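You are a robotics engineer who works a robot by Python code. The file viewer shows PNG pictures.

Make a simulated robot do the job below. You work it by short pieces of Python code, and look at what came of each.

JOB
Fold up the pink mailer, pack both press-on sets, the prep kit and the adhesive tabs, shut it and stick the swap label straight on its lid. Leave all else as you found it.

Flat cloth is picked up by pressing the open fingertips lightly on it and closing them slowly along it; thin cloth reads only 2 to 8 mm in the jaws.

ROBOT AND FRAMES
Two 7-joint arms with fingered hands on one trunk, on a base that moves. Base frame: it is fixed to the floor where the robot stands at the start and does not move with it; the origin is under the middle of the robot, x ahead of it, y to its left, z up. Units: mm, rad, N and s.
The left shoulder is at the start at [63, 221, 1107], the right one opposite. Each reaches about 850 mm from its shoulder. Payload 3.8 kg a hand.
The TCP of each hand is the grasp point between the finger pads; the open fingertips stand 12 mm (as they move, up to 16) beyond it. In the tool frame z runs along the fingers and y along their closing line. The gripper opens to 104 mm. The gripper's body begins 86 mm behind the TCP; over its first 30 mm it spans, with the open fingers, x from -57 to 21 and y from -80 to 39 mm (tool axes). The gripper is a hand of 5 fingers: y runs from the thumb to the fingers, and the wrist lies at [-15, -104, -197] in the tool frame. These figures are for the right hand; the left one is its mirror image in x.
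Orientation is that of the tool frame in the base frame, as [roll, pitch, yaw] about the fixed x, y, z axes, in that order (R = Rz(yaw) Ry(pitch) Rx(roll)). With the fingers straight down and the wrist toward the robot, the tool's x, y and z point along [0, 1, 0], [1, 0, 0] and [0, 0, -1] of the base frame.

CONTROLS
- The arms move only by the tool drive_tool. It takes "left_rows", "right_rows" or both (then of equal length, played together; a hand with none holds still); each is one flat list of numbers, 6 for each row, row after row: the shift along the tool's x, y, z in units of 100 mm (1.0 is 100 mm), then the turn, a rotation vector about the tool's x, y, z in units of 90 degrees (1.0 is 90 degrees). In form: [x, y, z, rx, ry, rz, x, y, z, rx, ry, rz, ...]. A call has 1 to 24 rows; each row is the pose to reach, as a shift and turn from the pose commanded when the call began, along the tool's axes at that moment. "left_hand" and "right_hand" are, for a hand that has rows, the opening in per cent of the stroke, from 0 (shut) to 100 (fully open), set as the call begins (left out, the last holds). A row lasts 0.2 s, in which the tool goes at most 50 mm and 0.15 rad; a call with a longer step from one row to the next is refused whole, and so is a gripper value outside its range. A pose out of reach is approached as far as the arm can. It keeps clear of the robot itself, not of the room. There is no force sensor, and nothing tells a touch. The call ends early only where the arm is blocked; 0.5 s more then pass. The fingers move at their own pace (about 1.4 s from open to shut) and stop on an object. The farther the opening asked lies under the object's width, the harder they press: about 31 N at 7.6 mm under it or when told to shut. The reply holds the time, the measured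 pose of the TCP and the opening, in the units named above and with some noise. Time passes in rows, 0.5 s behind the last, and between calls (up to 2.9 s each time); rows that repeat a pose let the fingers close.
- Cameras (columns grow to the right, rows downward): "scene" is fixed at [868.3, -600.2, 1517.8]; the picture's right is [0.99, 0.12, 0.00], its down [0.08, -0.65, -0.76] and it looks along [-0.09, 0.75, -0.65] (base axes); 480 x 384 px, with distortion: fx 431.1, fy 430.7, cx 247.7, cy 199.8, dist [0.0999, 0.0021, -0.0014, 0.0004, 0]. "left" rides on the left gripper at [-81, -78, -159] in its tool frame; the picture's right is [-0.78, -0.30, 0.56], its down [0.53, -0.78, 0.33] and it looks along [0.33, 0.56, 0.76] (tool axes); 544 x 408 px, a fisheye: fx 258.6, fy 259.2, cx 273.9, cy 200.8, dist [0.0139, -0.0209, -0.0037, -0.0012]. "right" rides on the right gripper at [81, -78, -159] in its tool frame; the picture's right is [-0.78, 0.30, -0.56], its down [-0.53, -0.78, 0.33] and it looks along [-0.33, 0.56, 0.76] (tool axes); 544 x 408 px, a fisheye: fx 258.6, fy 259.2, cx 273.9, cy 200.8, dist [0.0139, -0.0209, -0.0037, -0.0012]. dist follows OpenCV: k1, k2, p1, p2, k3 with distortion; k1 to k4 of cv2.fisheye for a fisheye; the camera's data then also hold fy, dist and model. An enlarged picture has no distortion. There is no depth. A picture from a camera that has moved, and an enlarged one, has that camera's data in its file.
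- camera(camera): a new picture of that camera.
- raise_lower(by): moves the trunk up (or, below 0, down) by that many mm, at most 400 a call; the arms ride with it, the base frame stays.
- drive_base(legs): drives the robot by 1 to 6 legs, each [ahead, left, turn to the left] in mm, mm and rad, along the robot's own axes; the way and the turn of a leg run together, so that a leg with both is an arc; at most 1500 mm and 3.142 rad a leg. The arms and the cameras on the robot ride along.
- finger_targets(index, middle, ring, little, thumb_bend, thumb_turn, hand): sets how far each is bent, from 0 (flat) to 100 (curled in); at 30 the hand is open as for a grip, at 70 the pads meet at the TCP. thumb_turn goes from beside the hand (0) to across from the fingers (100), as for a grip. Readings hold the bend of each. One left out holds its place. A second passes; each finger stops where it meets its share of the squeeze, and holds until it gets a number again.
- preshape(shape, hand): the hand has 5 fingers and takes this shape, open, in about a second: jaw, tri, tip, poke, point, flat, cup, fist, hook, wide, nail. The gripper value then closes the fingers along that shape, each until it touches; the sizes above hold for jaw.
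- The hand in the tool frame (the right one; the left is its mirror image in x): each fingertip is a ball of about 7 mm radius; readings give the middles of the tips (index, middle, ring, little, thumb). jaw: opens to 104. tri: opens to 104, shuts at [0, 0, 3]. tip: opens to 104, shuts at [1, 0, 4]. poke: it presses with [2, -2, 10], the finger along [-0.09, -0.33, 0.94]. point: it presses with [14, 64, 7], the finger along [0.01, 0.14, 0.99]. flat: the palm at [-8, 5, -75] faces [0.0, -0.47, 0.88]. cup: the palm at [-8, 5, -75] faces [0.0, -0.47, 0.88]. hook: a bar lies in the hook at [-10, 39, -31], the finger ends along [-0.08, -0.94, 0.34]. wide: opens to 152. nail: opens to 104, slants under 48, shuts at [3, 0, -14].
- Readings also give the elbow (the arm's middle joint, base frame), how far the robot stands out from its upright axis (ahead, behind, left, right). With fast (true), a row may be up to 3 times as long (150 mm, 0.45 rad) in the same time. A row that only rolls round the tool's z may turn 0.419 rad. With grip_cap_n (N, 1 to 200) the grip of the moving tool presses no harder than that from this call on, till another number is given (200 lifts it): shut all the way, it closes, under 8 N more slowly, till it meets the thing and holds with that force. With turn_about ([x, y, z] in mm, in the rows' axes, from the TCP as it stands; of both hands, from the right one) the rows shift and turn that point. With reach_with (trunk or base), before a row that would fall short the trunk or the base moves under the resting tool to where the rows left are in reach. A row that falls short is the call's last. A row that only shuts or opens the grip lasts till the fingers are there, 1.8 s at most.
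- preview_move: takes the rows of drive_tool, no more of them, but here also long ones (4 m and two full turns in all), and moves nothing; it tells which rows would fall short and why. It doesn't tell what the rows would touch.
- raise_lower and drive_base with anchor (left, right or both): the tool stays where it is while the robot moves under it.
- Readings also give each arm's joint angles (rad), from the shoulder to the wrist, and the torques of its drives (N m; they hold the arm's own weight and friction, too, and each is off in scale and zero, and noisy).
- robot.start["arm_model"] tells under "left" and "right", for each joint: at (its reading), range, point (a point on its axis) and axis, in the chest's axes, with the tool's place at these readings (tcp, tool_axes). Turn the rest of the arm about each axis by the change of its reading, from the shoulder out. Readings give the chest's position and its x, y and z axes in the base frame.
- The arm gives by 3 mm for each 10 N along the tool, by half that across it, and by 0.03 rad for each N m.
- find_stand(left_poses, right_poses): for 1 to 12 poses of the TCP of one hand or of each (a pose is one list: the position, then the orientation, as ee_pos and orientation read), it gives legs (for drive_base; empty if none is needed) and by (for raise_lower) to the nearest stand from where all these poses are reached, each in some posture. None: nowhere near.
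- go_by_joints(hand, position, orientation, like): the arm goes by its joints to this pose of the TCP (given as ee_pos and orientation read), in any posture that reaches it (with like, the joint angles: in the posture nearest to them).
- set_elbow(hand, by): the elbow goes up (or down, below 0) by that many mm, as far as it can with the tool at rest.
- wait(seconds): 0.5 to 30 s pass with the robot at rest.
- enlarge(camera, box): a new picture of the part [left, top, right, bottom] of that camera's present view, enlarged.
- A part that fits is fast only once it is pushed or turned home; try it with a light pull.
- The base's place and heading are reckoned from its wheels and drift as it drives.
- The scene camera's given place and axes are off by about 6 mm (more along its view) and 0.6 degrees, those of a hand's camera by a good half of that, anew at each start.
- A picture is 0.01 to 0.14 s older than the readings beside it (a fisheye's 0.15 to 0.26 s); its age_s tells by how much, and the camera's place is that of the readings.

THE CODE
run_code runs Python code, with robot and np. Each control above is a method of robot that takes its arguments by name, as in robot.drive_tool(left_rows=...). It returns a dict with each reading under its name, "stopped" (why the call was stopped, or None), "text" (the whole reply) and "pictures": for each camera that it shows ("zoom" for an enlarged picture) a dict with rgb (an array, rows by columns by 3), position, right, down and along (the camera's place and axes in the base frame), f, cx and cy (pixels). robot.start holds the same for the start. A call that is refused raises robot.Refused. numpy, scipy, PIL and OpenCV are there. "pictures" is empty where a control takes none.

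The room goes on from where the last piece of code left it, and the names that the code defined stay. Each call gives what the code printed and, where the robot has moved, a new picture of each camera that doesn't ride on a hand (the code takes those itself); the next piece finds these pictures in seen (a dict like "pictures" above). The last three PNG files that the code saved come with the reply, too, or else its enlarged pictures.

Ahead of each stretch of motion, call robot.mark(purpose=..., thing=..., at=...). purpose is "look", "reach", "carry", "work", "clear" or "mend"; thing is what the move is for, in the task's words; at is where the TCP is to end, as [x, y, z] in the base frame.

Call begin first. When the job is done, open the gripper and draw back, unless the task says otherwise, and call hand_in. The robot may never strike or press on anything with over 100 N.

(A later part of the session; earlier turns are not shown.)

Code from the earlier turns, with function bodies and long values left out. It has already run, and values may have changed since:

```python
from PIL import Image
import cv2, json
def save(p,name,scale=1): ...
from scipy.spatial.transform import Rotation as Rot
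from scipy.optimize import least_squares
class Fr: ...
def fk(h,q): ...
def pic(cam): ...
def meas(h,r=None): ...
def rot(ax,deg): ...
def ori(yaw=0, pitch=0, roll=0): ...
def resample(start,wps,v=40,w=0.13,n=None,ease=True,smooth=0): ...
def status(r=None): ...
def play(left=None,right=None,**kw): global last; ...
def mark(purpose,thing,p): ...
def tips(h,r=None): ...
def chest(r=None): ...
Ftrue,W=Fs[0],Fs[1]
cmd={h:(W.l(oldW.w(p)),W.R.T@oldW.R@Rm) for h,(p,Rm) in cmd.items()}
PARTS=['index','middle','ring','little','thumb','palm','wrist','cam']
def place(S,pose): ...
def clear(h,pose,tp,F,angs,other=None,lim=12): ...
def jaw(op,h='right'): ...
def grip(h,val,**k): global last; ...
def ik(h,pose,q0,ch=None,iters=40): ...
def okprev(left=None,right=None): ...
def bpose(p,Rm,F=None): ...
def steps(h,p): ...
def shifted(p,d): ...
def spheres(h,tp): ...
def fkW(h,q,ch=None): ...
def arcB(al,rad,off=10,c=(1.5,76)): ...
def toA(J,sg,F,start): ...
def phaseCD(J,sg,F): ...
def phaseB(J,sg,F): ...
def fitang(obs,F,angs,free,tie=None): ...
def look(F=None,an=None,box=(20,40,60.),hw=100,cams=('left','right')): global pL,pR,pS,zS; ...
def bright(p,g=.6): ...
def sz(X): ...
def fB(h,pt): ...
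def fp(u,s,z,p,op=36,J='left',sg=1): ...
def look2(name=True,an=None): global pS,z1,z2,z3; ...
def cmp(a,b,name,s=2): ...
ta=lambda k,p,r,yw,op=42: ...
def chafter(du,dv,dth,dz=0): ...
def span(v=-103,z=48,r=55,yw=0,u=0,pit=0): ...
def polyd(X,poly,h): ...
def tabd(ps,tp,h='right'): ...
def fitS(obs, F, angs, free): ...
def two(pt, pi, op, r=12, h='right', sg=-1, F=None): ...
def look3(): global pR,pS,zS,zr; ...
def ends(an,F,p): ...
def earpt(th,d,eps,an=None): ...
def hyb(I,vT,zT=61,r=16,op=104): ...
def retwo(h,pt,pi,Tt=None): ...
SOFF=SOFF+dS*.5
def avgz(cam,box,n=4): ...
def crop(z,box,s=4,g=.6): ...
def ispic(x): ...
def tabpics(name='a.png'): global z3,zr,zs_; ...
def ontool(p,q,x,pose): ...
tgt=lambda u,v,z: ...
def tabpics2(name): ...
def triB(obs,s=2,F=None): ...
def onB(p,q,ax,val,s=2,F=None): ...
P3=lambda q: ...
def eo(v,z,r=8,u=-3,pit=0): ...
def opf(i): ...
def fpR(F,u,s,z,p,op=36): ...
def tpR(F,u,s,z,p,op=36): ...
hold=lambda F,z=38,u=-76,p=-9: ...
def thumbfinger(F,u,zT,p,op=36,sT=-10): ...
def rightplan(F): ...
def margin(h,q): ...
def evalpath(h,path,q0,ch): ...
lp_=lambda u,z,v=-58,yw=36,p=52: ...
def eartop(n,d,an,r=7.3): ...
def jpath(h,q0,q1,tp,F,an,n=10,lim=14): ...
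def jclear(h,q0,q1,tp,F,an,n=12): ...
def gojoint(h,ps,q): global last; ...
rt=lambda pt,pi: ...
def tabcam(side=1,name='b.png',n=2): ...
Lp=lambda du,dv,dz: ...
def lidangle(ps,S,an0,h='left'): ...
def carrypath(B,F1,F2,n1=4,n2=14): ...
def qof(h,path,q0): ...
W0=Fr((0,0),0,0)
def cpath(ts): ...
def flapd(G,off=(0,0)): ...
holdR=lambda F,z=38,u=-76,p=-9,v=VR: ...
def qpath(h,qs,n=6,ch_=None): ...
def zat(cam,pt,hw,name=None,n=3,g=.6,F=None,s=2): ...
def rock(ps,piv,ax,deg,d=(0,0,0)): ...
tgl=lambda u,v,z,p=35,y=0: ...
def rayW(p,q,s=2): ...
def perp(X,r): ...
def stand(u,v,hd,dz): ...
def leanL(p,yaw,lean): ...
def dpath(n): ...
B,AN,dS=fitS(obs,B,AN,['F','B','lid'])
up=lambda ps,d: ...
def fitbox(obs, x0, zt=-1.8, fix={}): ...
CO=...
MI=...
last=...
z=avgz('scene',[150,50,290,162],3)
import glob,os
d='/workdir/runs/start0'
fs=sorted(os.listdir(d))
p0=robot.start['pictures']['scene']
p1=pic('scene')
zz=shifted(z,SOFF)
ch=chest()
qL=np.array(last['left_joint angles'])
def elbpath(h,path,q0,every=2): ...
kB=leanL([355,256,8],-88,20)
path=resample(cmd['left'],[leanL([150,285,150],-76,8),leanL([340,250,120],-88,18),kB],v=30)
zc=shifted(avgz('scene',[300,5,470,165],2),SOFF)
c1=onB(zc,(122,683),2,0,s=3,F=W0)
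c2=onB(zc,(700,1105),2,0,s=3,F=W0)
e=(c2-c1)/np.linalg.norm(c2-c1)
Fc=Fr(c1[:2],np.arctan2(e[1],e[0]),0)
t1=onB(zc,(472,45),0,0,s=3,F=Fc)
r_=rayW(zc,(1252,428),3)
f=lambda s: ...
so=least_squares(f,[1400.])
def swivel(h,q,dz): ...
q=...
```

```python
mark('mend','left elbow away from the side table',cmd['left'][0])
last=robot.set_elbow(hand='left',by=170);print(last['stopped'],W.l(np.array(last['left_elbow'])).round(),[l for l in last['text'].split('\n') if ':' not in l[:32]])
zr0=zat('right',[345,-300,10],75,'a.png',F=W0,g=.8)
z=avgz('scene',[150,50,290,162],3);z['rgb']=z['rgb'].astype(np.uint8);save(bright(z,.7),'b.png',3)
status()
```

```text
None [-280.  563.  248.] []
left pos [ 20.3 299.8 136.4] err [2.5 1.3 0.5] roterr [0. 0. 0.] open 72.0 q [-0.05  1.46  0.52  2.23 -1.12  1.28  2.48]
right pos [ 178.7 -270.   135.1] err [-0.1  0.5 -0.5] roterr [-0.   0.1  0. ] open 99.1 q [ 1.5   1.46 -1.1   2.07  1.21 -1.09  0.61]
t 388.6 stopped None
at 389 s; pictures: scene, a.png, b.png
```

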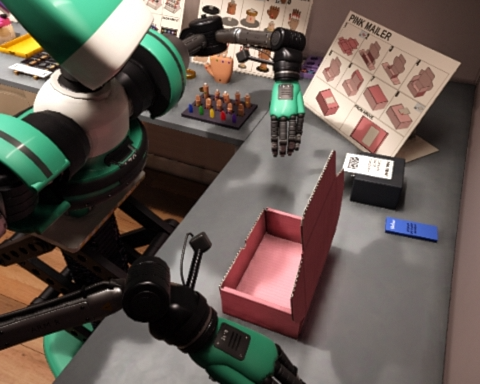

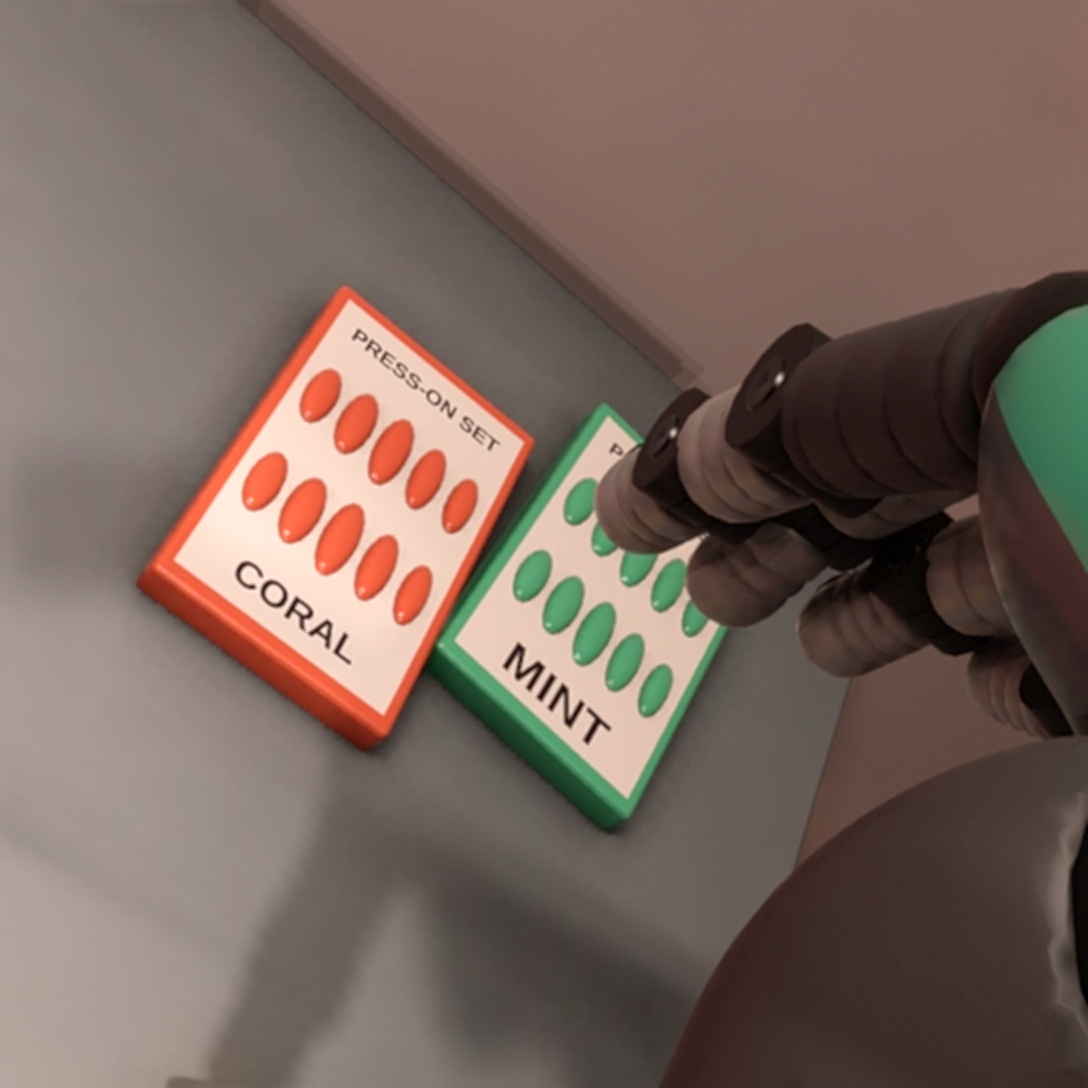

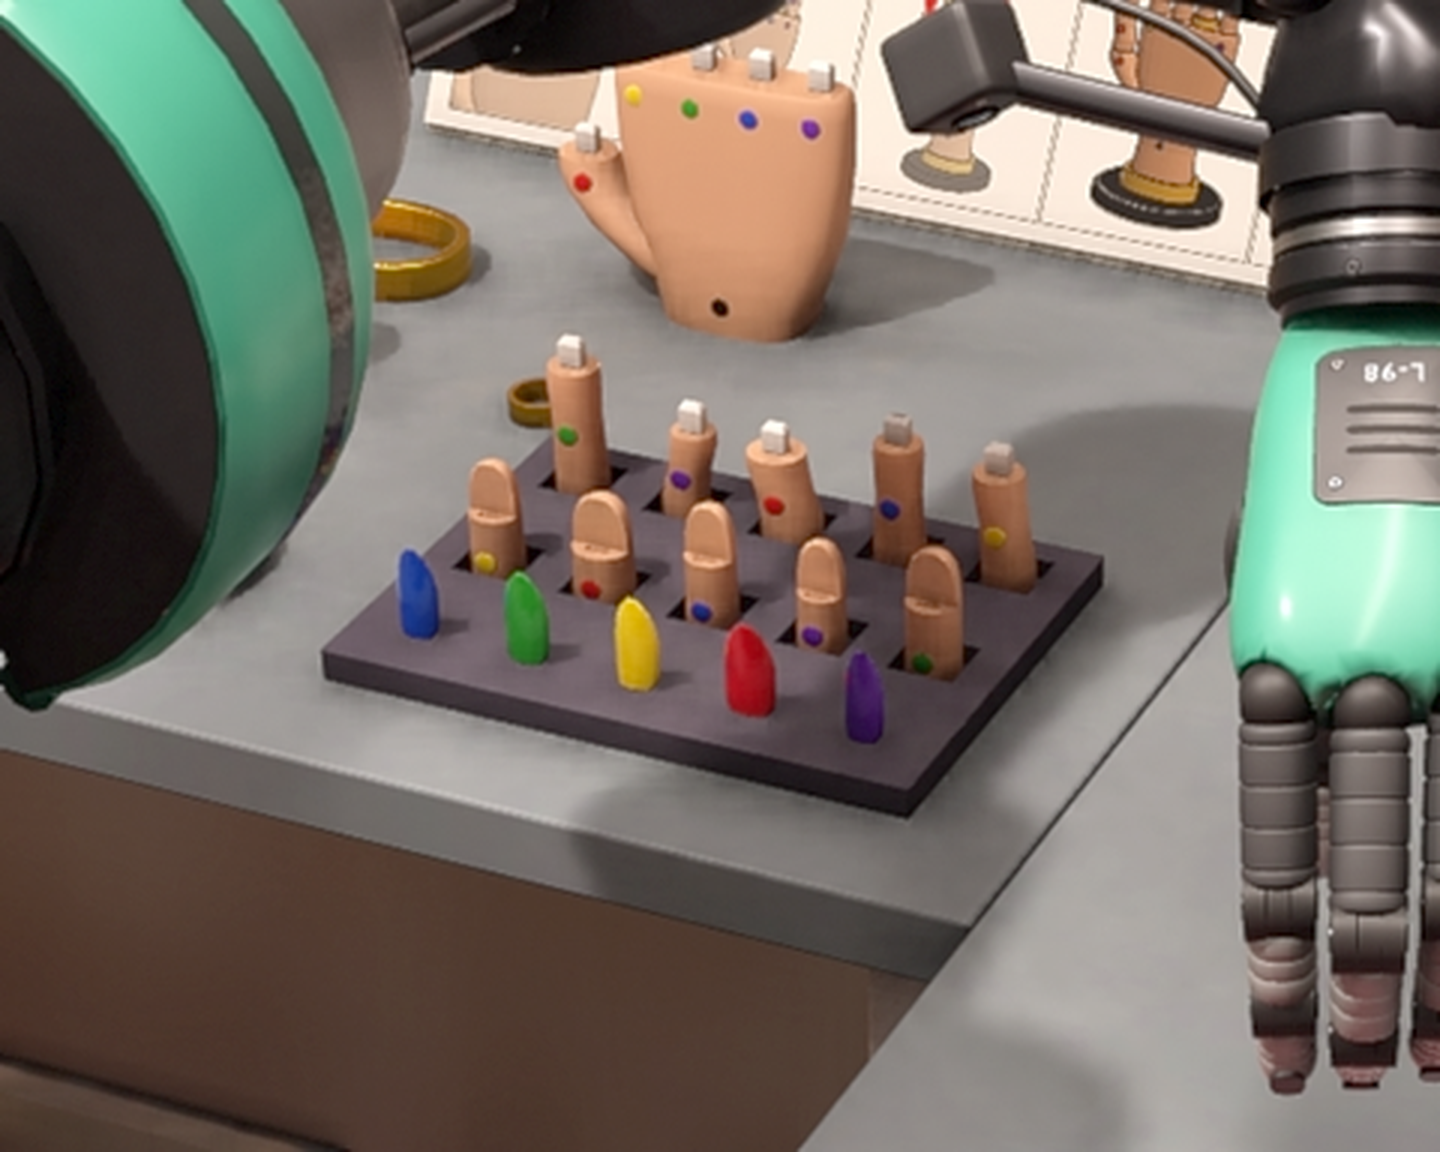

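```python
obsC=[(zr0,(345,286),(1,1,1)),(zr0,(535,439),(1,-1,1)),(zr0,(385,737),(-1,-1,1)),(zr0,(150,561),(-1,1,1))]
obsM=[(zr0,(603,403),(1,1,1)),(zr0,(628,819),(-1,-1,1)),(zr0,(437,646),(-1,1,1))]
CO=fitbox(obsC,CO,fix={5:11});MI=fitbox(obsM,MI,fix={3:CO[3],4:CO[4],5:11})
def gpose(X,z,dx=6,dy=0,p=0): 
    Rm=ori(X[2],p);return (np.r_[X[:2],z]+rot('z',X[2])@[dy,dx,0],Rm)
hv=gpose(CO,32)
pr=resample(cmd['right'],[(hv[0]+[-20,0,35],hv[1]),hv],v=40,smooth=1)
if okprev(right=pr):
    mark('reach','press-on set coral',hv[0])
    play(right=pr);status();print(tips('right').round(1),W.l(np.array(last['right_elbow'])).round())
    zr1=zat('right',[325,-275,10],120,'a.png',F=W0,g=.8)
```

```text
[ 324.8 -255.6   -1.1   94.1   56.8   11. ] res 0.6
[ 347.1 -318.8   -7.1   94.1   56.8   11. ] res 0.2
left pos [ 19.9 300.  136.3] err [2.  1.5 0.4] roterr [-0.1 -0.  -0. ] open 72.0 q [-0.05  1.46  0.52  2.23 -1.12  1.28  2.48]
right pos [ 326.2 -249.2   31.5] err [ 1.2  0.4 -0.5] roterr [ 0.1 -0.   0.2] open 99.1 q [ 1.47  0.88 -1.21  1.36  1.03 -1.06  0.53]
t 390.5 stopped None
[[ 384.6 -244.    30.3]
 [ 384.8 -261.1   27.2]
 [ 384.9 -278.4   30.3]
 [ 379.3 -293.1   49.3]
 [ 266.  -248.8   29.1]] [ -87. -379.  215.]
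at 390 s; pictures: scene, a.png
```

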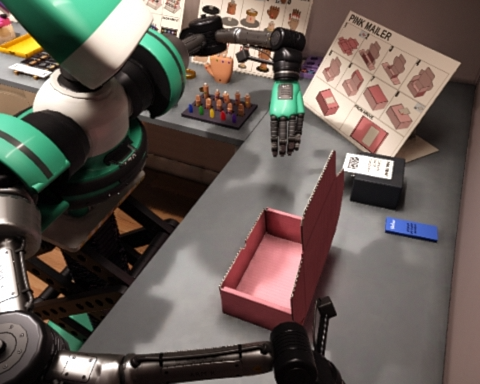

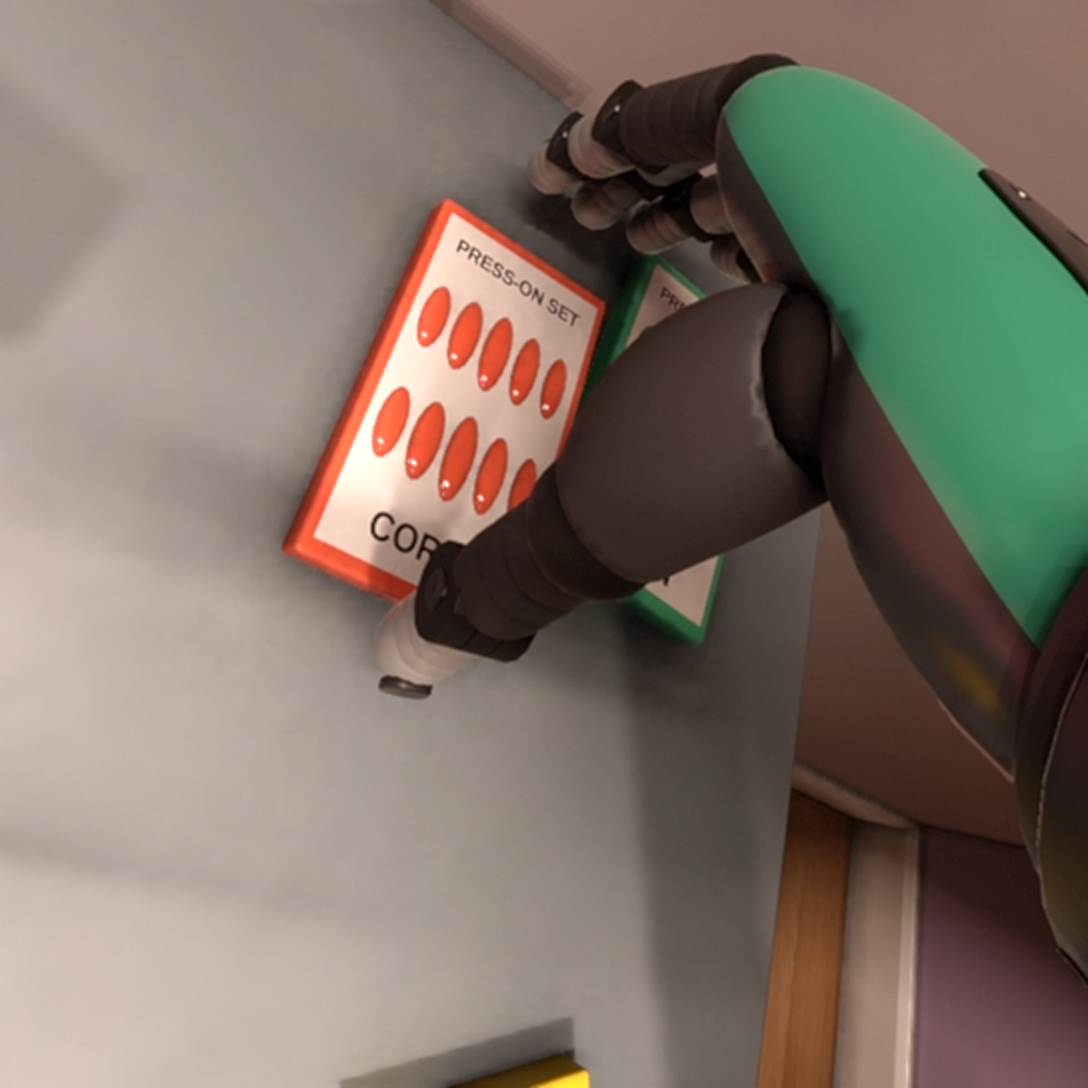

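```python
o1=[(zr1,(446,198),(1,1,1)),(zr1,(607,305),(1,-1,1)),(zr1,(296,543),(-1,1,1))]
CO=fitbox(obsC+o1,CO);fitbox(o1+[(zr1,(281,549),(-1,1,0))],CO,fix={3:CO[3],4:CO[4]})
MI=fitbox(obsM+[(zr1,(654,256),(1,1,1)),(zr1,(702,637),(-1,-1,1))],MI)
print(fB('right',meas('right')[0]))
```

```text
[ 327.6 -256.7   -1.3   94.8   57.4    8.5] res 1.2
[ 327.7 -257.3   -1.1   94.8   57.4    9.1] res 0.5
[ 350.1 -320.6   -7.2   93.5   56.7    8.4] res 1.4
[ 4.6 -1.2 -1.7]
at 390 s; pictures: none, as the robot has not moved
```

```python
g=gpose(CO,8,6,-0.8,1)
mark('reach','press-on set coral',g[0])
play(right=[gpose(CO,20,6,-.8,1),gpose(CO,11,6,-.8,1),g]);print(tips('right').round(1),fB('right',meas('right')[0]))
grip('right',0,grip_cap_n=10);print(tips('right').round(1),fB('right',meas('right')[0]))
zr1=zat('right',[325,-265,10],100,'a.png',F=W0,g=.8)
```

```text
[[ 385.7 -244.4    8.1]
 [ 385.7 -261.5    5.2]
 [ 385.6 -278.8    8.3]
 [ 379.5 -293.3   27.2]
 [ 267.  -248.1    4.4]] [ 4.4 -0.7 -3.8]
right opening 92.3 [[6.2, 53.1, 4.7], [-10.4, 54.4, 2.7], [-28.0, 52.2, -0.6], [-42.5, 44.8, -12.5], [0.0, -59.6, 2.0]] 392.1
[[ 380.8 -243.9    4.3]
 [ 381.7 -260.5    6.4]
 [ 379.  -278.     9.6]
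 [ 371.  -292.3   21.4]
 [ 268.  -247.4    4.5]] [ 3.  -1.6 -3.7]
at 392 s; pictures: scene, a.png
```

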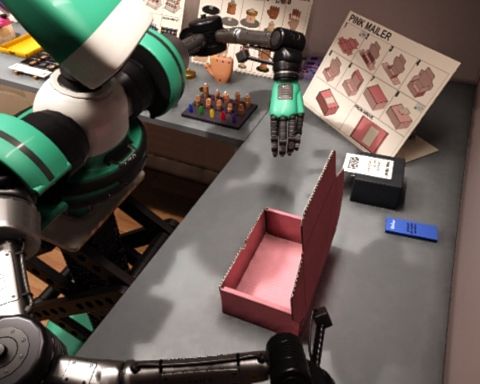

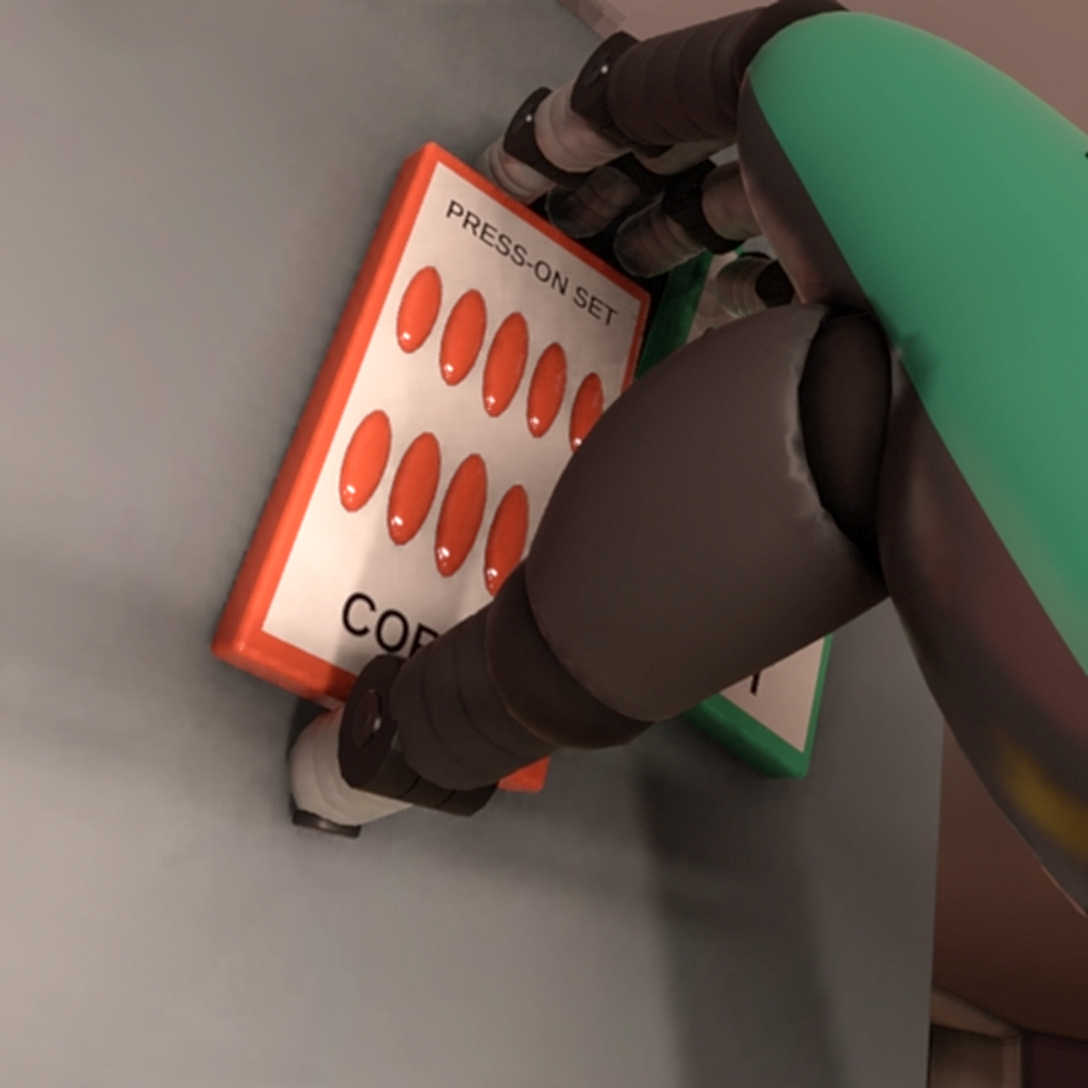

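```python
g2=gpose(CO,9.3,6,1.2,1)
play(right=[g2]*3);print(last['right_opening'],tips('right').round(1),fB('right',meas('right')[0]))
zr1=zat('right',[325,-265,10],100,'a.png',F=W0,g=.8)
```

```text
92.5 [[ 380.  -246.8    5.4]
 [ 379.2 -263.7    5.3]
 [ 379.4 -279.5    9.2]
 [ 373.  -295.6   23. ]
 [ 271.7 -250.3    4.7]] [ 4.2 -1.2 -3. ]
at 393 s; pictures: scene, a.png
```

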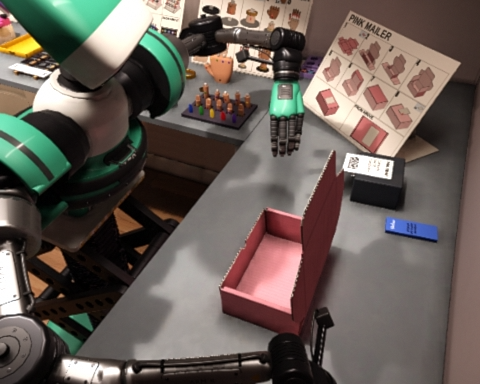

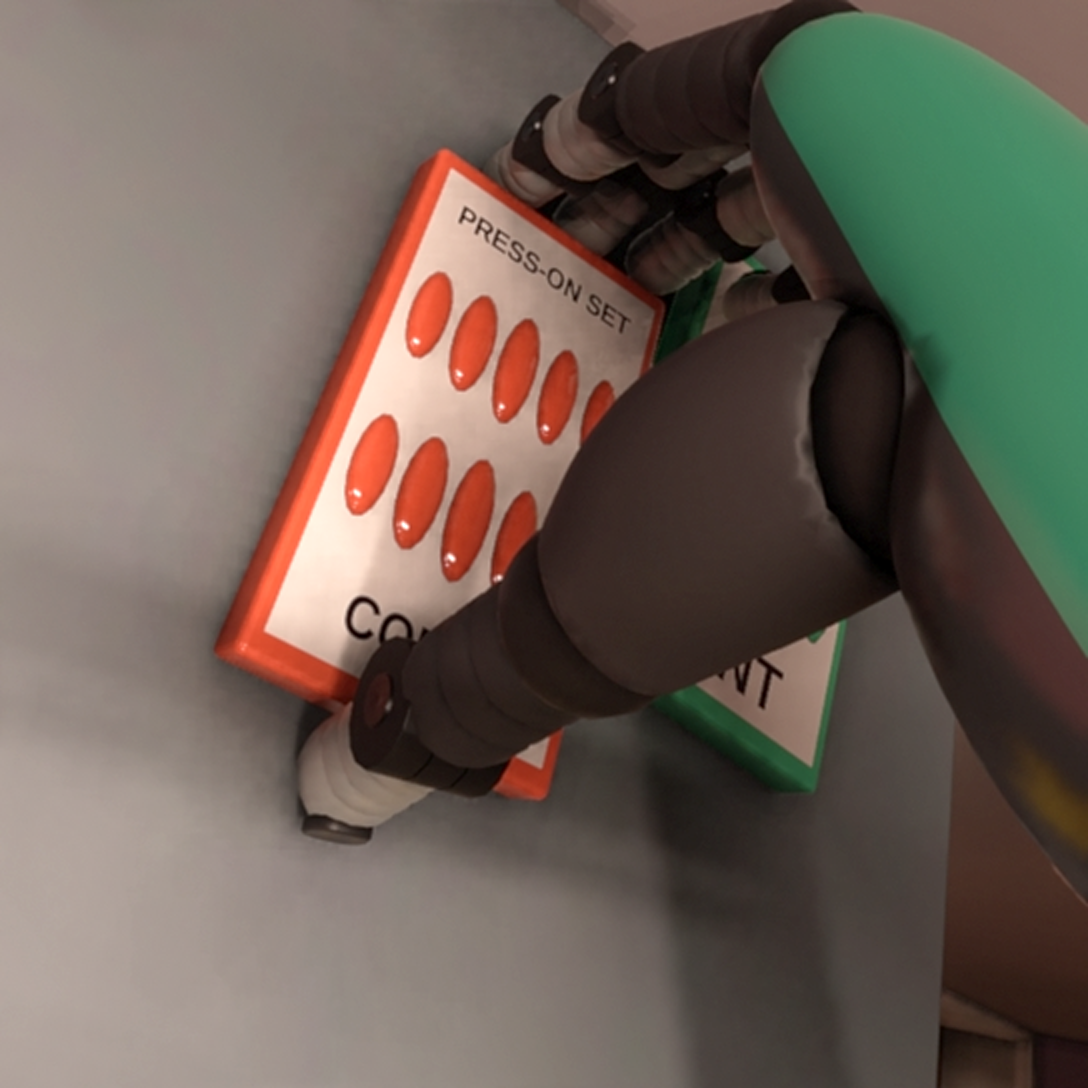

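```python
B=Fr((124.5,17),np.radians(-1),0);AN.update(B=85,lid=12)
def carrypath_in(ps0,yaw0):
    p=ps0[0];return [(p+[0,0,18],ps0[1]),(p+[-15,0,60],ps0[1]),(np.array([215.,-275,112]),ori(yaw0+22,0)),(np.array([140.,-232,122]),ori(58,0)),bpose([-14,-140,122],ori(82,0)),bpose([-14,-42,108],ori(90,0))]
pr=resample(cmd['right'],carrypath_in(cmd['right'],CO[2]),v=42,w=.13,smooth=2)
tp=np.array(last['right_fingertips'])
print(len(pr),steps('right',pr),[clear('right',ps,tp,B,AN,('left',meas('left'),last['left_fingertips']),14) for ps in pr[2:]])
dn=[bpose([-14,-42,z_],ori(90,0)) for z_ in (80,50,25,11)]
print([clear('right',ps,jaw(104),B,AN,None,14) for ps in dn])
if okprev(right=pr+dn):
    mark('carry','press-on set coral',dn[-1][0])
    play(right=pr);status();print(W.l(np.array(last['right_elbow'])).round())
    look(box=(0,0,70.),hw=100,cams=('right',))
```

```text
17 (np.float64(35.9), np.float64(0.12)) ['', '', '', '', '', '', '', '', 'dR/middle:12', 'dR/little:4 dR/ring:10', 'dR/little:9', '', '', '', '']
['iR/thumb:1 sR/thumb:2 oR/thumb:9 eFR/thumb:12', 'iR/thumb:1 sR/thumb:4 eFR/thumb:6 oR/thumb:9', 'iR/thumb:1 eFR/thumb:6 oR/thumb:9 sR/thumb:10 base/middle:14', 'base/index:0 base/middle:0 base/thumb:1 iR/thumb:1 table/middle:1 table/index:2 table/thumb:3 base/ring:4 table/ring:5 eFR/thumb:6 oR/thumb:9 sR/thumb:13']
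left pos [ 19.7 299.6 136.5] err [1.8 1.1 0.6] roterr [0.  0.2 0. ] open 72.0 q [-0.05  1.46  0.52  2.23 -1.12  1.28  2.48]
right pos [109.  -25.1 107. ] err [-0.8 -0.4 -1. ] roterr [-0.3  0.1 -0.2] open 90.2 q [ 1.52  0.87 -1.13  1.89  1.81 -1.29 -0.58]
t 396.8 stopped None
[ -83. -376.  225.]
at 397 s; pictures: scene, s.png, r.png
```

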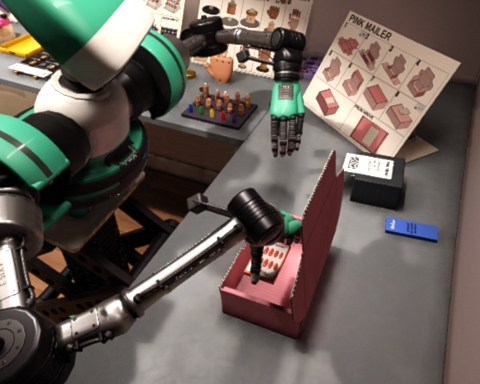

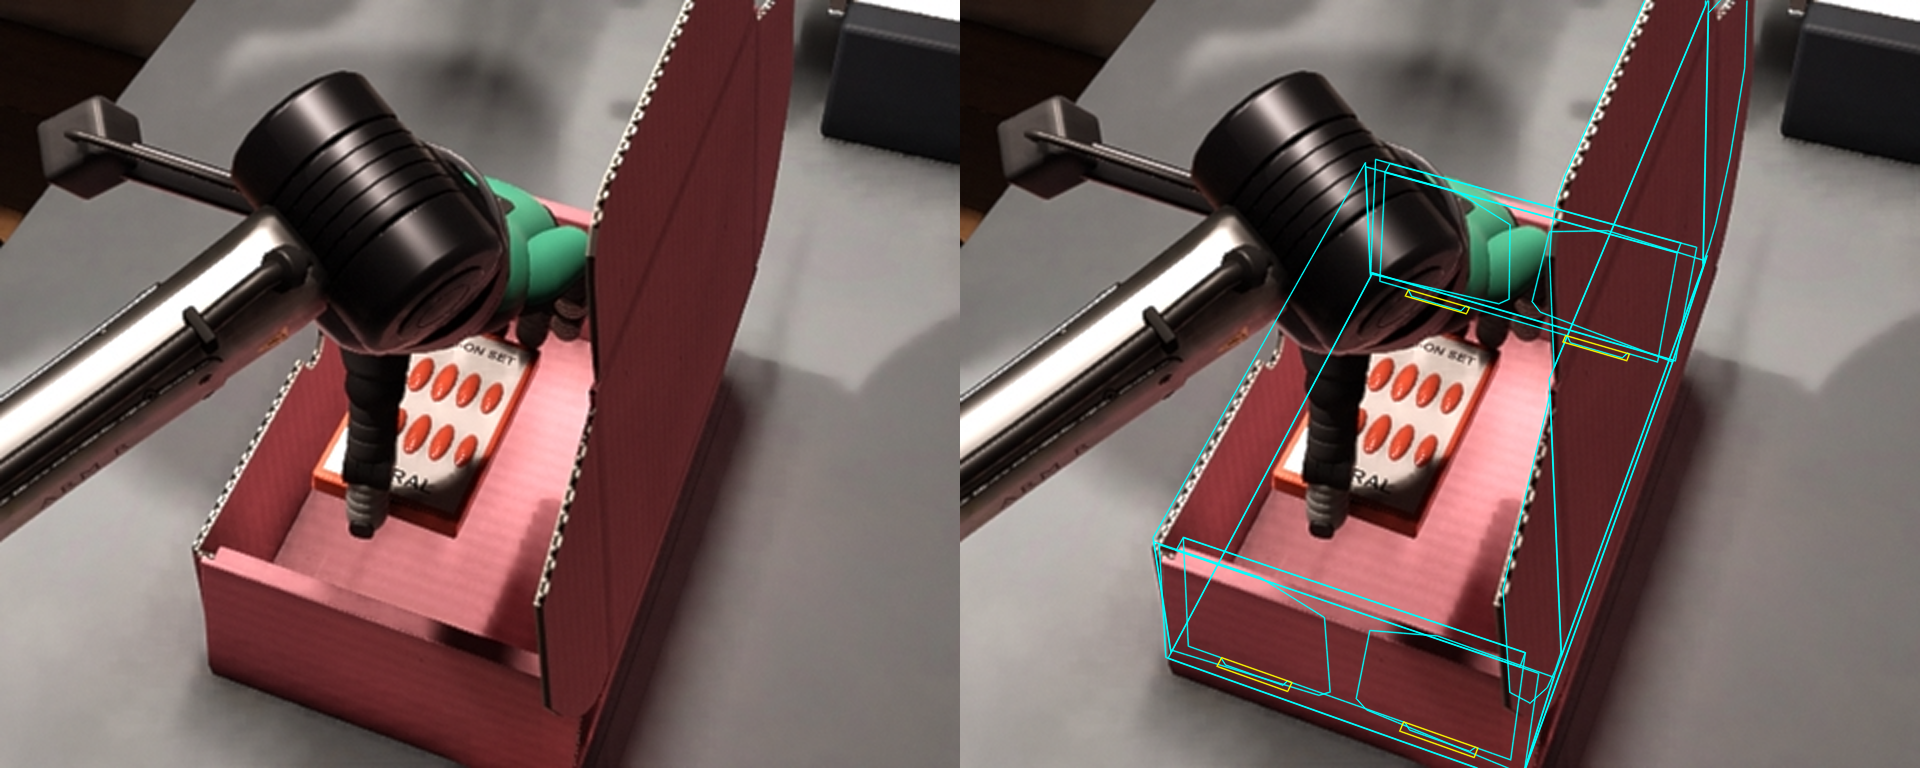

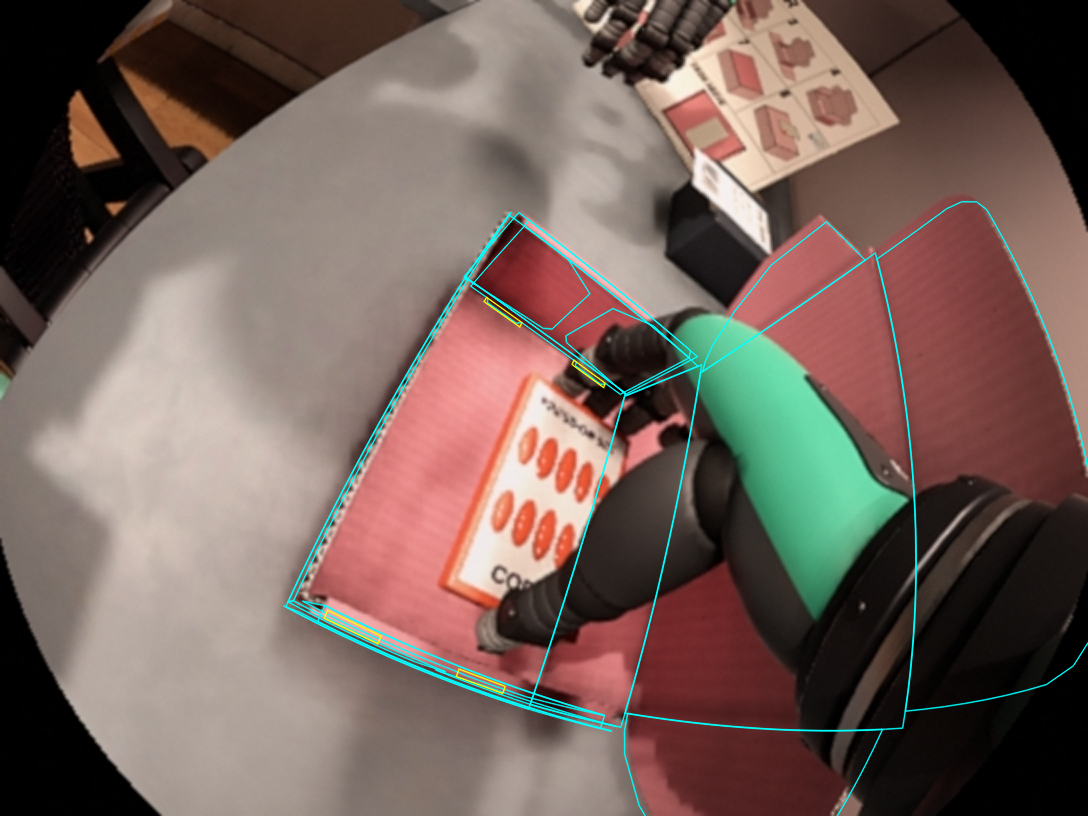

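```python
B=Fr((126,18.5),np.radians(-1),0)
inb=lambda z,u=-14,v=-35: bpose([u,v,z],ori(90,0))
dn=[inb(z_) for z_ in (88,62,38,20,12,11)]
mark('carry','press-on set coral',dn[-1][0])
play(right=dn);print(B.l(tips('right')).round(1),fB('right',meas('right')[0]))
grip('right',100,grip_cap_n=200)
zr1=zat('right',[-6,-35,10],110,'a.png',g=.8)
hv=gpose(MI,34)
back=[inb(50),inb(100),bpose([-22,-140,122],ori(82,0)),(np.array([130.,-240,122]),ori(56,0)),(np.array([215.,-290,108]),ori(18,0)),(hv[0]+[-25,0,35],hv[1]),hv]
pr=resample(cmd['right'],back,v=42,w=.13,smooth=2)
print(len(pr),steps('right',pr),[clear('right',ps,jaw(104),B,AN,None,10) for ps in pr])
```

```text
[[-22.2  18.3   8.1]
 [ -5.1  15.5   8.2]
 [ 10.5  18.3  11.8]
 [ 26.7  12.5  25.6]
 [-16.6 -90.    8.9]] [ 2.3 -0.2 -2.8]
right opening 95.4 [[5.8, 58.0, 3.6], [-11.0, 63.3, 4.1], [-28.0, 59.8, 0.5], [-42.0, 54.8, -18.3], [-0.4, -59.3, 1.0]] 399.6
20 (np.float64(35.9), np.float64(0.119)) ['iR/thumb:7', 'iR/thumb:2 sR/thumb:4 eFR/thumb:8', 'sR/thumb:7 iR/thumb:8 oR/thumb:9', '', '', '', '', '', '', '', '', '', '', '', '', '', '', '', '', '']
at 402 s; pictures: scene, a.png
```

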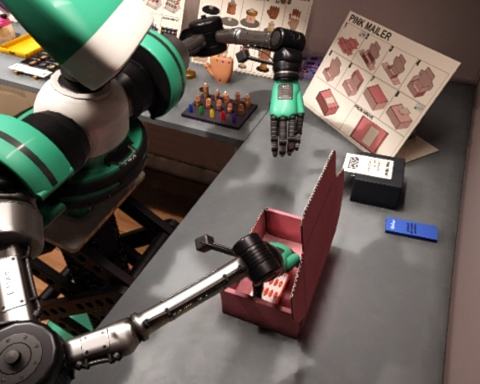

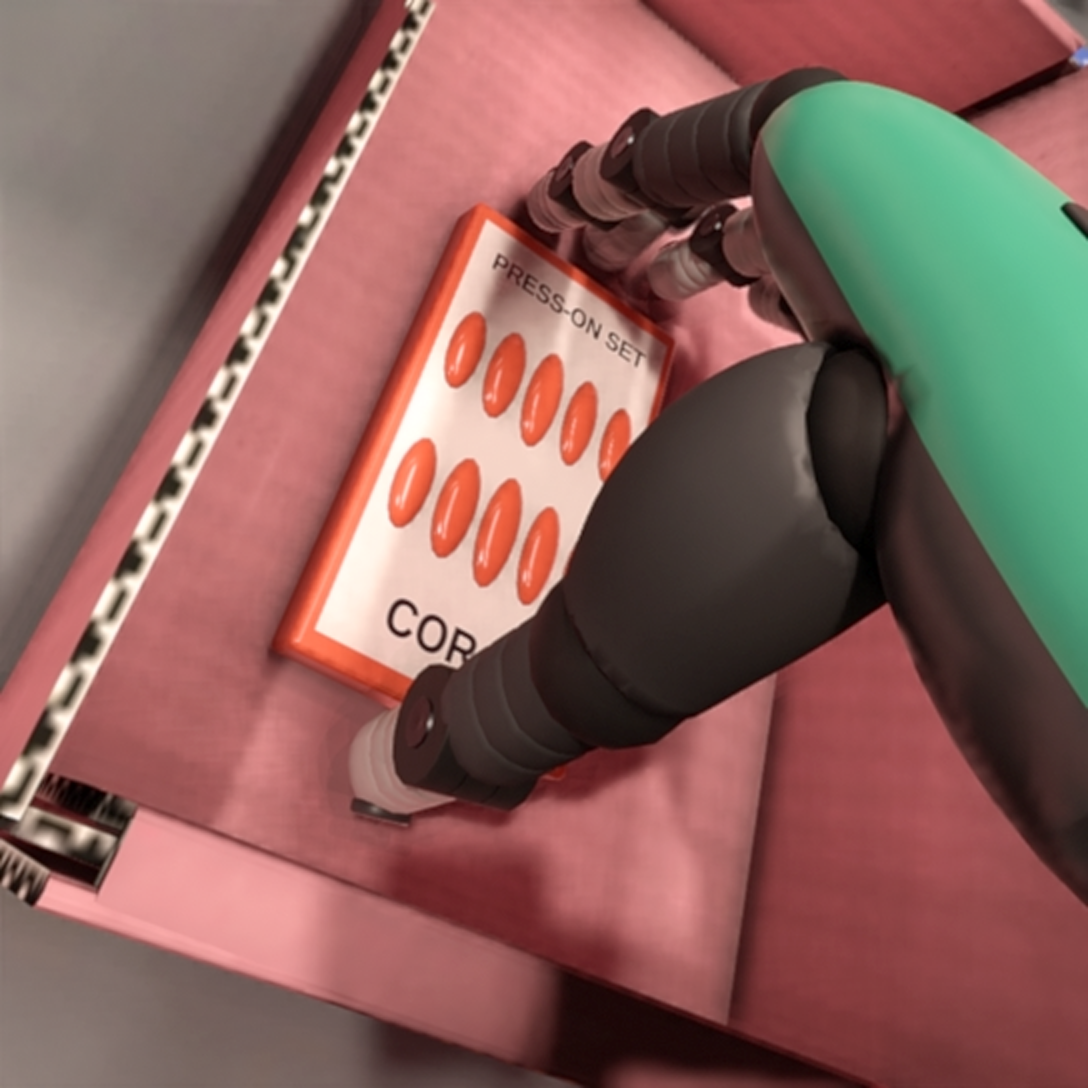

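```python
def outpath(z0,rest,u=-14,v=-35):
    up_=[inb(z_,u,v) for z_ in np.linspace(z0,98,4)[1:]]
    return up_+resample(up_[-1],[bpose([-22,-130,122],ori(82,0))]+rest,v=42,w=.13,smooth=1,ease=True)
pr=outpath(11,back[3:])
print(len(pr),steps('right',pr),[clear('right',ps,jaw(104),B,AN,None,8) for ps in pr])
if okprev(right=pr):
    mark('reach','press-on set mint',hv[0])
    play(right=pr);status();print(tips('right').round(1))
    zr1=zat('right',[350,-320,10],110,'a.png',F=W0,g=.8)
```

```text
21 (np.float64(36.3), np.float64(0.116)) ['iR/thumb:8', 'iR/thumb:8', '', '', '', '', '', '', '', '', '', '', '', '', '', '', '', '', '', '', '']
left pos [ 20.5 300.1 136.5] err [2.6 1.6 0.6] roterr [-0.   0.1 -0.1] open 72.0 q [-0.06  1.46  0.53  2.23 -1.12  1.28  2.48]
right pos [ 350.5 -313.8   32.2] err [-0.4  0.8 -1.8] roterr [-0.1  0.2 -0.2] open 95.3 q [ 1.49  0.85 -1.17  1.14  1.05 -1.04  0.45]
t 408.9 stopped None
[[ 408.7 -315.5   28.4]
 [ 407.3 -331.9   27.7]
 [ 406.2 -349.2   31.6]
 [ 400.6 -363.2   50.4]
 [ 291.6 -306.6   31.4]]
at 411 s; pictures: scene, a.png
```

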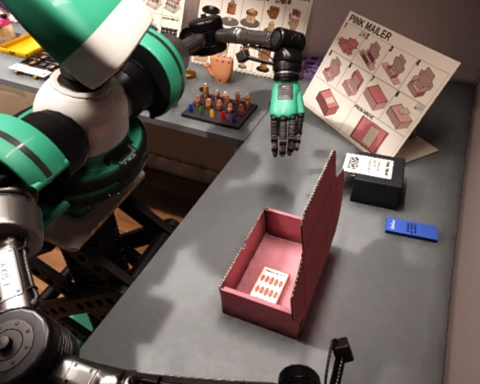

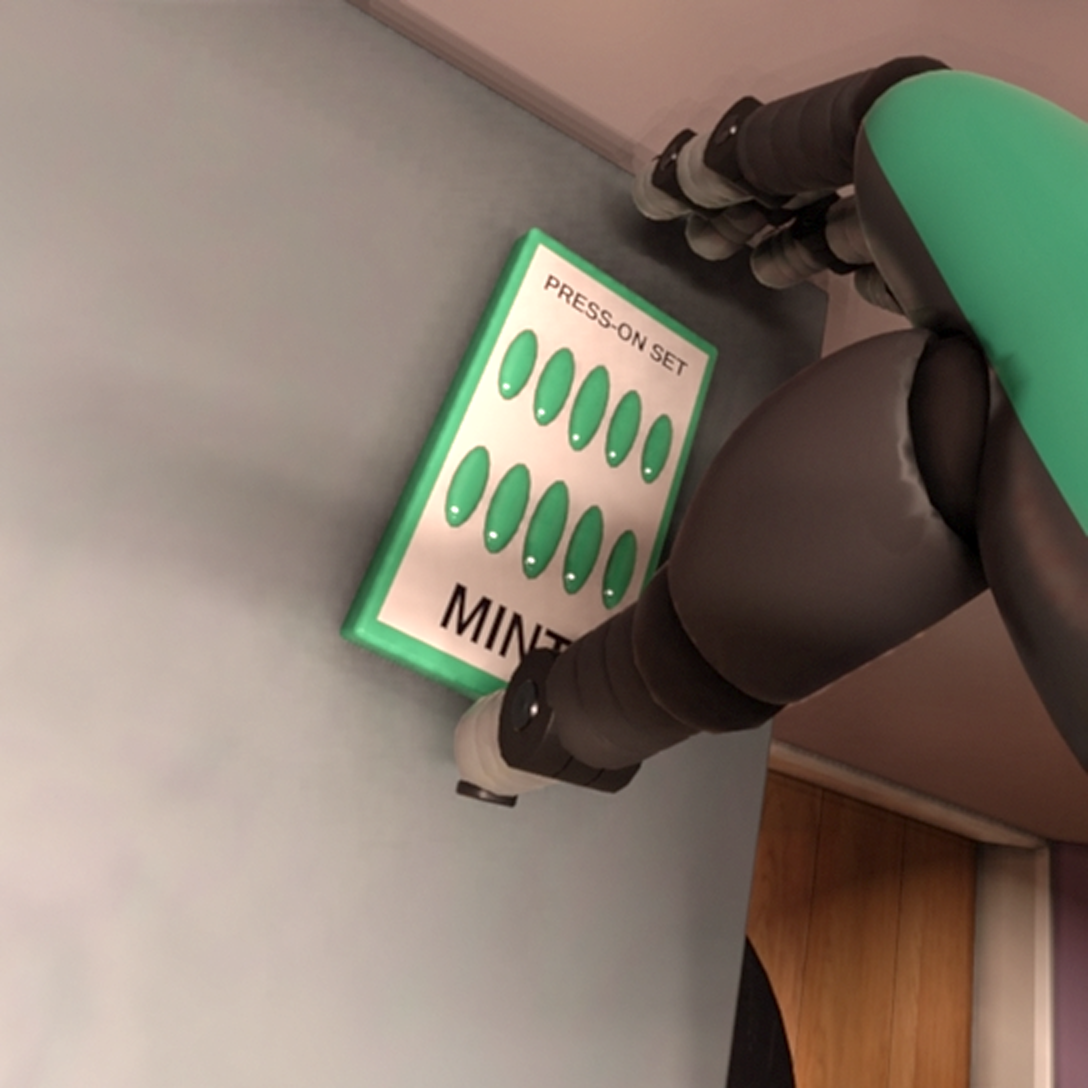

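```python
MI=fitbox([(zr1,(533,227),(1,1,1)),(zr1,(718,350),(1,-1,1)),(zr1,(356,625),(-1,1,1)),(zr1,(340,634),(-1,1,0))],MI,fix={3:94.8,4:57.3})
print('wall foot',onB(zr1,(600,158),2,-1.8,F=W0),onB(zr1,(380,22),2,-1.8,F=W0),'hand max u',(place(spheres('right',jaw(104)),gpose(MI,10,6,0,1))[:,0]+spheres('right',jaw(104))[:,3]).max())
g=gpose(MI,10.6,6,0.8,1)
mark('reach','press-on set mint',g[0])
play(right=[gpose(MI,21,6,.8,1),gpose(MI,13,6,.8,1),g]);print(tips('right').round(1),fB('right',meas('right')[0]))
grip('right',0,grip_cap_n=10);print(tips('right').round(1),fB('right',meas('right')[0]))
zr1=zat('right',[350,-320,10],100,'a.png',F=W0,g=.8)
```

```text
[ 351.4 -321.    -7.2   94.8   57.3    8.2] res 0.8
wall foot [ 435.4 -314.4   -1.8] [ 438.1 -249.6   -1.8] hand max u 420.524297156879
[[ 411.8 -315.     8. ]
 [ 410.4 -331.3    7.3]
 [ 409.3 -348.7   11.2]
 [ 403.3 -362.6   30. ]
 [ 294.6 -306.4    8.4]] [ 4.7 -2.1 -1.9]
right opening 93.5 [[6.4, 53.2, 4.2], [-11.6, 55.1, 4.4], [-28.3, 52.0, 0.3], [-42.1, 46.6, -14.5], [0.4, -55.5, 2.6]] 413.9
[[ 407.2 -314.1    7.7]
 [ 406.8 -332.2    7.6]
 [ 401.6 -348.4   11.7]
 [ 394.2 -361.3   26.4]
 [ 298.6 -306.5    7.3]] [ 3.5 -1.5 -1.6]
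at 414 s; pictures: scene, a.png
```

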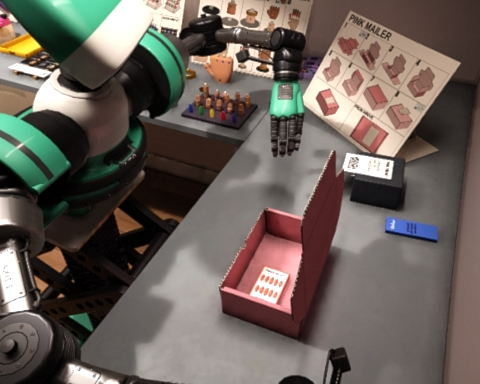

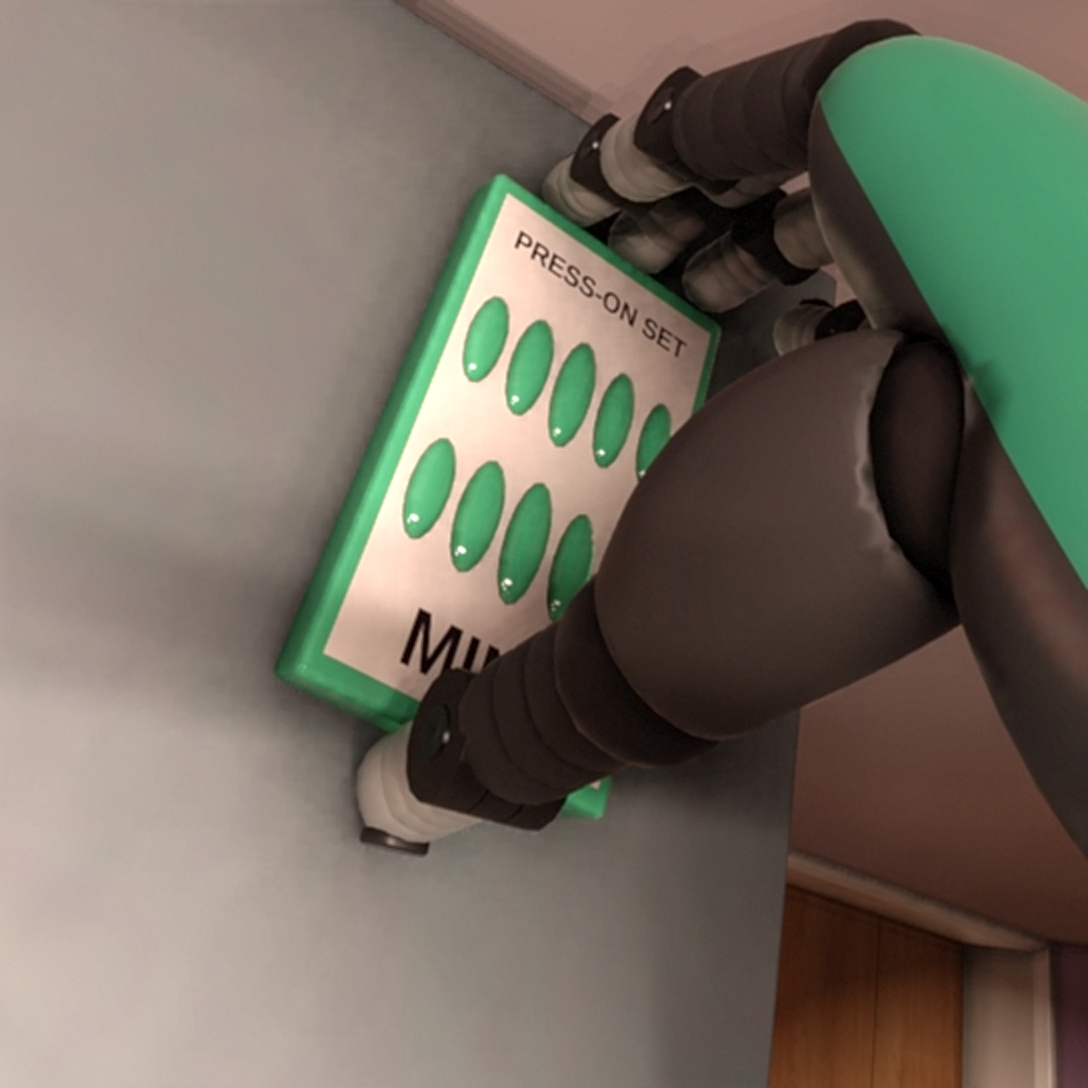

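```python
zp=avgz('scene',[330,140,450,250],4);zp['rgb']=zp['rgb'].astype(np.uint8);zp=shifted(zp,SOFF)
s23=lambda q:(np.array(q)+.5)*2/3-.5
KI=fitbox([(zp,s23(q),s) for q,s in (((692,803),(-1,1,1)),((1201,899),(1,1,1)),((1209,1039),(1,-1,1)),((683,935),(-1,-1,1)),((676,968),(-1,-1,0)),((1203,1070),(1,-1,0)))],[366,256,0,113,45,12])
PR=fitbox([(zp,s23(q),s) for q,s in (((313,638),(-1,-1,0)),((787,738),(1,-1,0)),((856,497),(1,-1,1)),((364,403),(-1,-1,1)),((888,204),(1,1,1)),((427,117),(-1,1,1)))],[270,350,0,115,90,85])
LAB=np.array([onB(zp,q,2,PR[5]-1,s=3,F=W0) for q in ((283,135),(767,221),(739,413),(234,317))]);print(LAB)
def boxd(X,P,zt=-1.8):
    Q=(X-np.r_[P[:2],zt+P[5]/2])@rot('z',P[2]);d=np.abs(Q)-P[3:6]/2;return np.linalg.norm(np.maximum(d,0),axis=1)+np.minimum(d.max(1),0)
def objclear(h,ps,tp,P):
    S=spheres(h,tp);d=boxd(place(S,ps),P)-S[:,3];return '%s:%d'%(PARTS[int(S[d.argmin(),4])],d.min())
def kpose(z,du=-10,lean=14,dv=0): return (np.r_[KI[:2],z]+rot('z',KI[2])@[du,dv,0],rot('z',KI[2])@rot('y',-lean)@ori(-90,0))
for du in (-12,-5,0):
  for lean in (8,14,20):
    ps=kpose(9,du,lean);q,e,ea,_=ik('left',ps,[1,.5,-.5,1,-1.5,1.4,1.5],ch,100)
    print(du,lean,objclear('left',ps,jaw(66,'left'),PR),'q4 %.2f e %.0f'%(q[3],e),(jaw(66,'left')@ps[1].T+ps[0])[:,2].round(1))
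```

```text
[366.3 258.6   5.3 110.9  44.6   9.3] res 1.0
[268.6 373.6   3.  110.2 118.5  72.5] res 0.8
[[178.5 408.6  71.5]
 [294.3 416.   71.5]
 [297.6 337.8  71.5]
 [182.5 331.1  71.5]]
-12 8 thumb:11 q4 0.20 e 22 [ 4.2  6.1 13.5 28.1  5.6]
-12 14 thumb:9 q4 0.41 e 0 [ 3.6  7.3 16.3 32.2  5.8]
-12 20 thumb:8 q4 0.74 e 0 [ 3.1  8.5 18.9 36.   5.9]
-5 8 thumb:15 q4 0.20 e 31 [ 4.2  6.1 13.5 28.1  5.6]
-5 14 thumb:12 q4 0.20 e 4 [ 3.6  7.3 16.3 32.2  5.8]
-5 20 thumb:10 q4 0.65 e 0 [ 3.1  8.5 18.9 36.   5.9]
0 8 thumb:18 q4 0.20 e 37 [ 4.2  6.1 13.5 28.1  5.6]
0 14 thumb:14 q4 0.20 e 11 [ 3.6  7.3 16.3 32.2  5.8]
0 20 thumb:11 q4 0.57 e 0 [ 3.1  8.5 18.9 36.   5.9]
at 414 s; pictures: 1355_zoom.png, 1356_zoom.png, 1357_zoom.png
```

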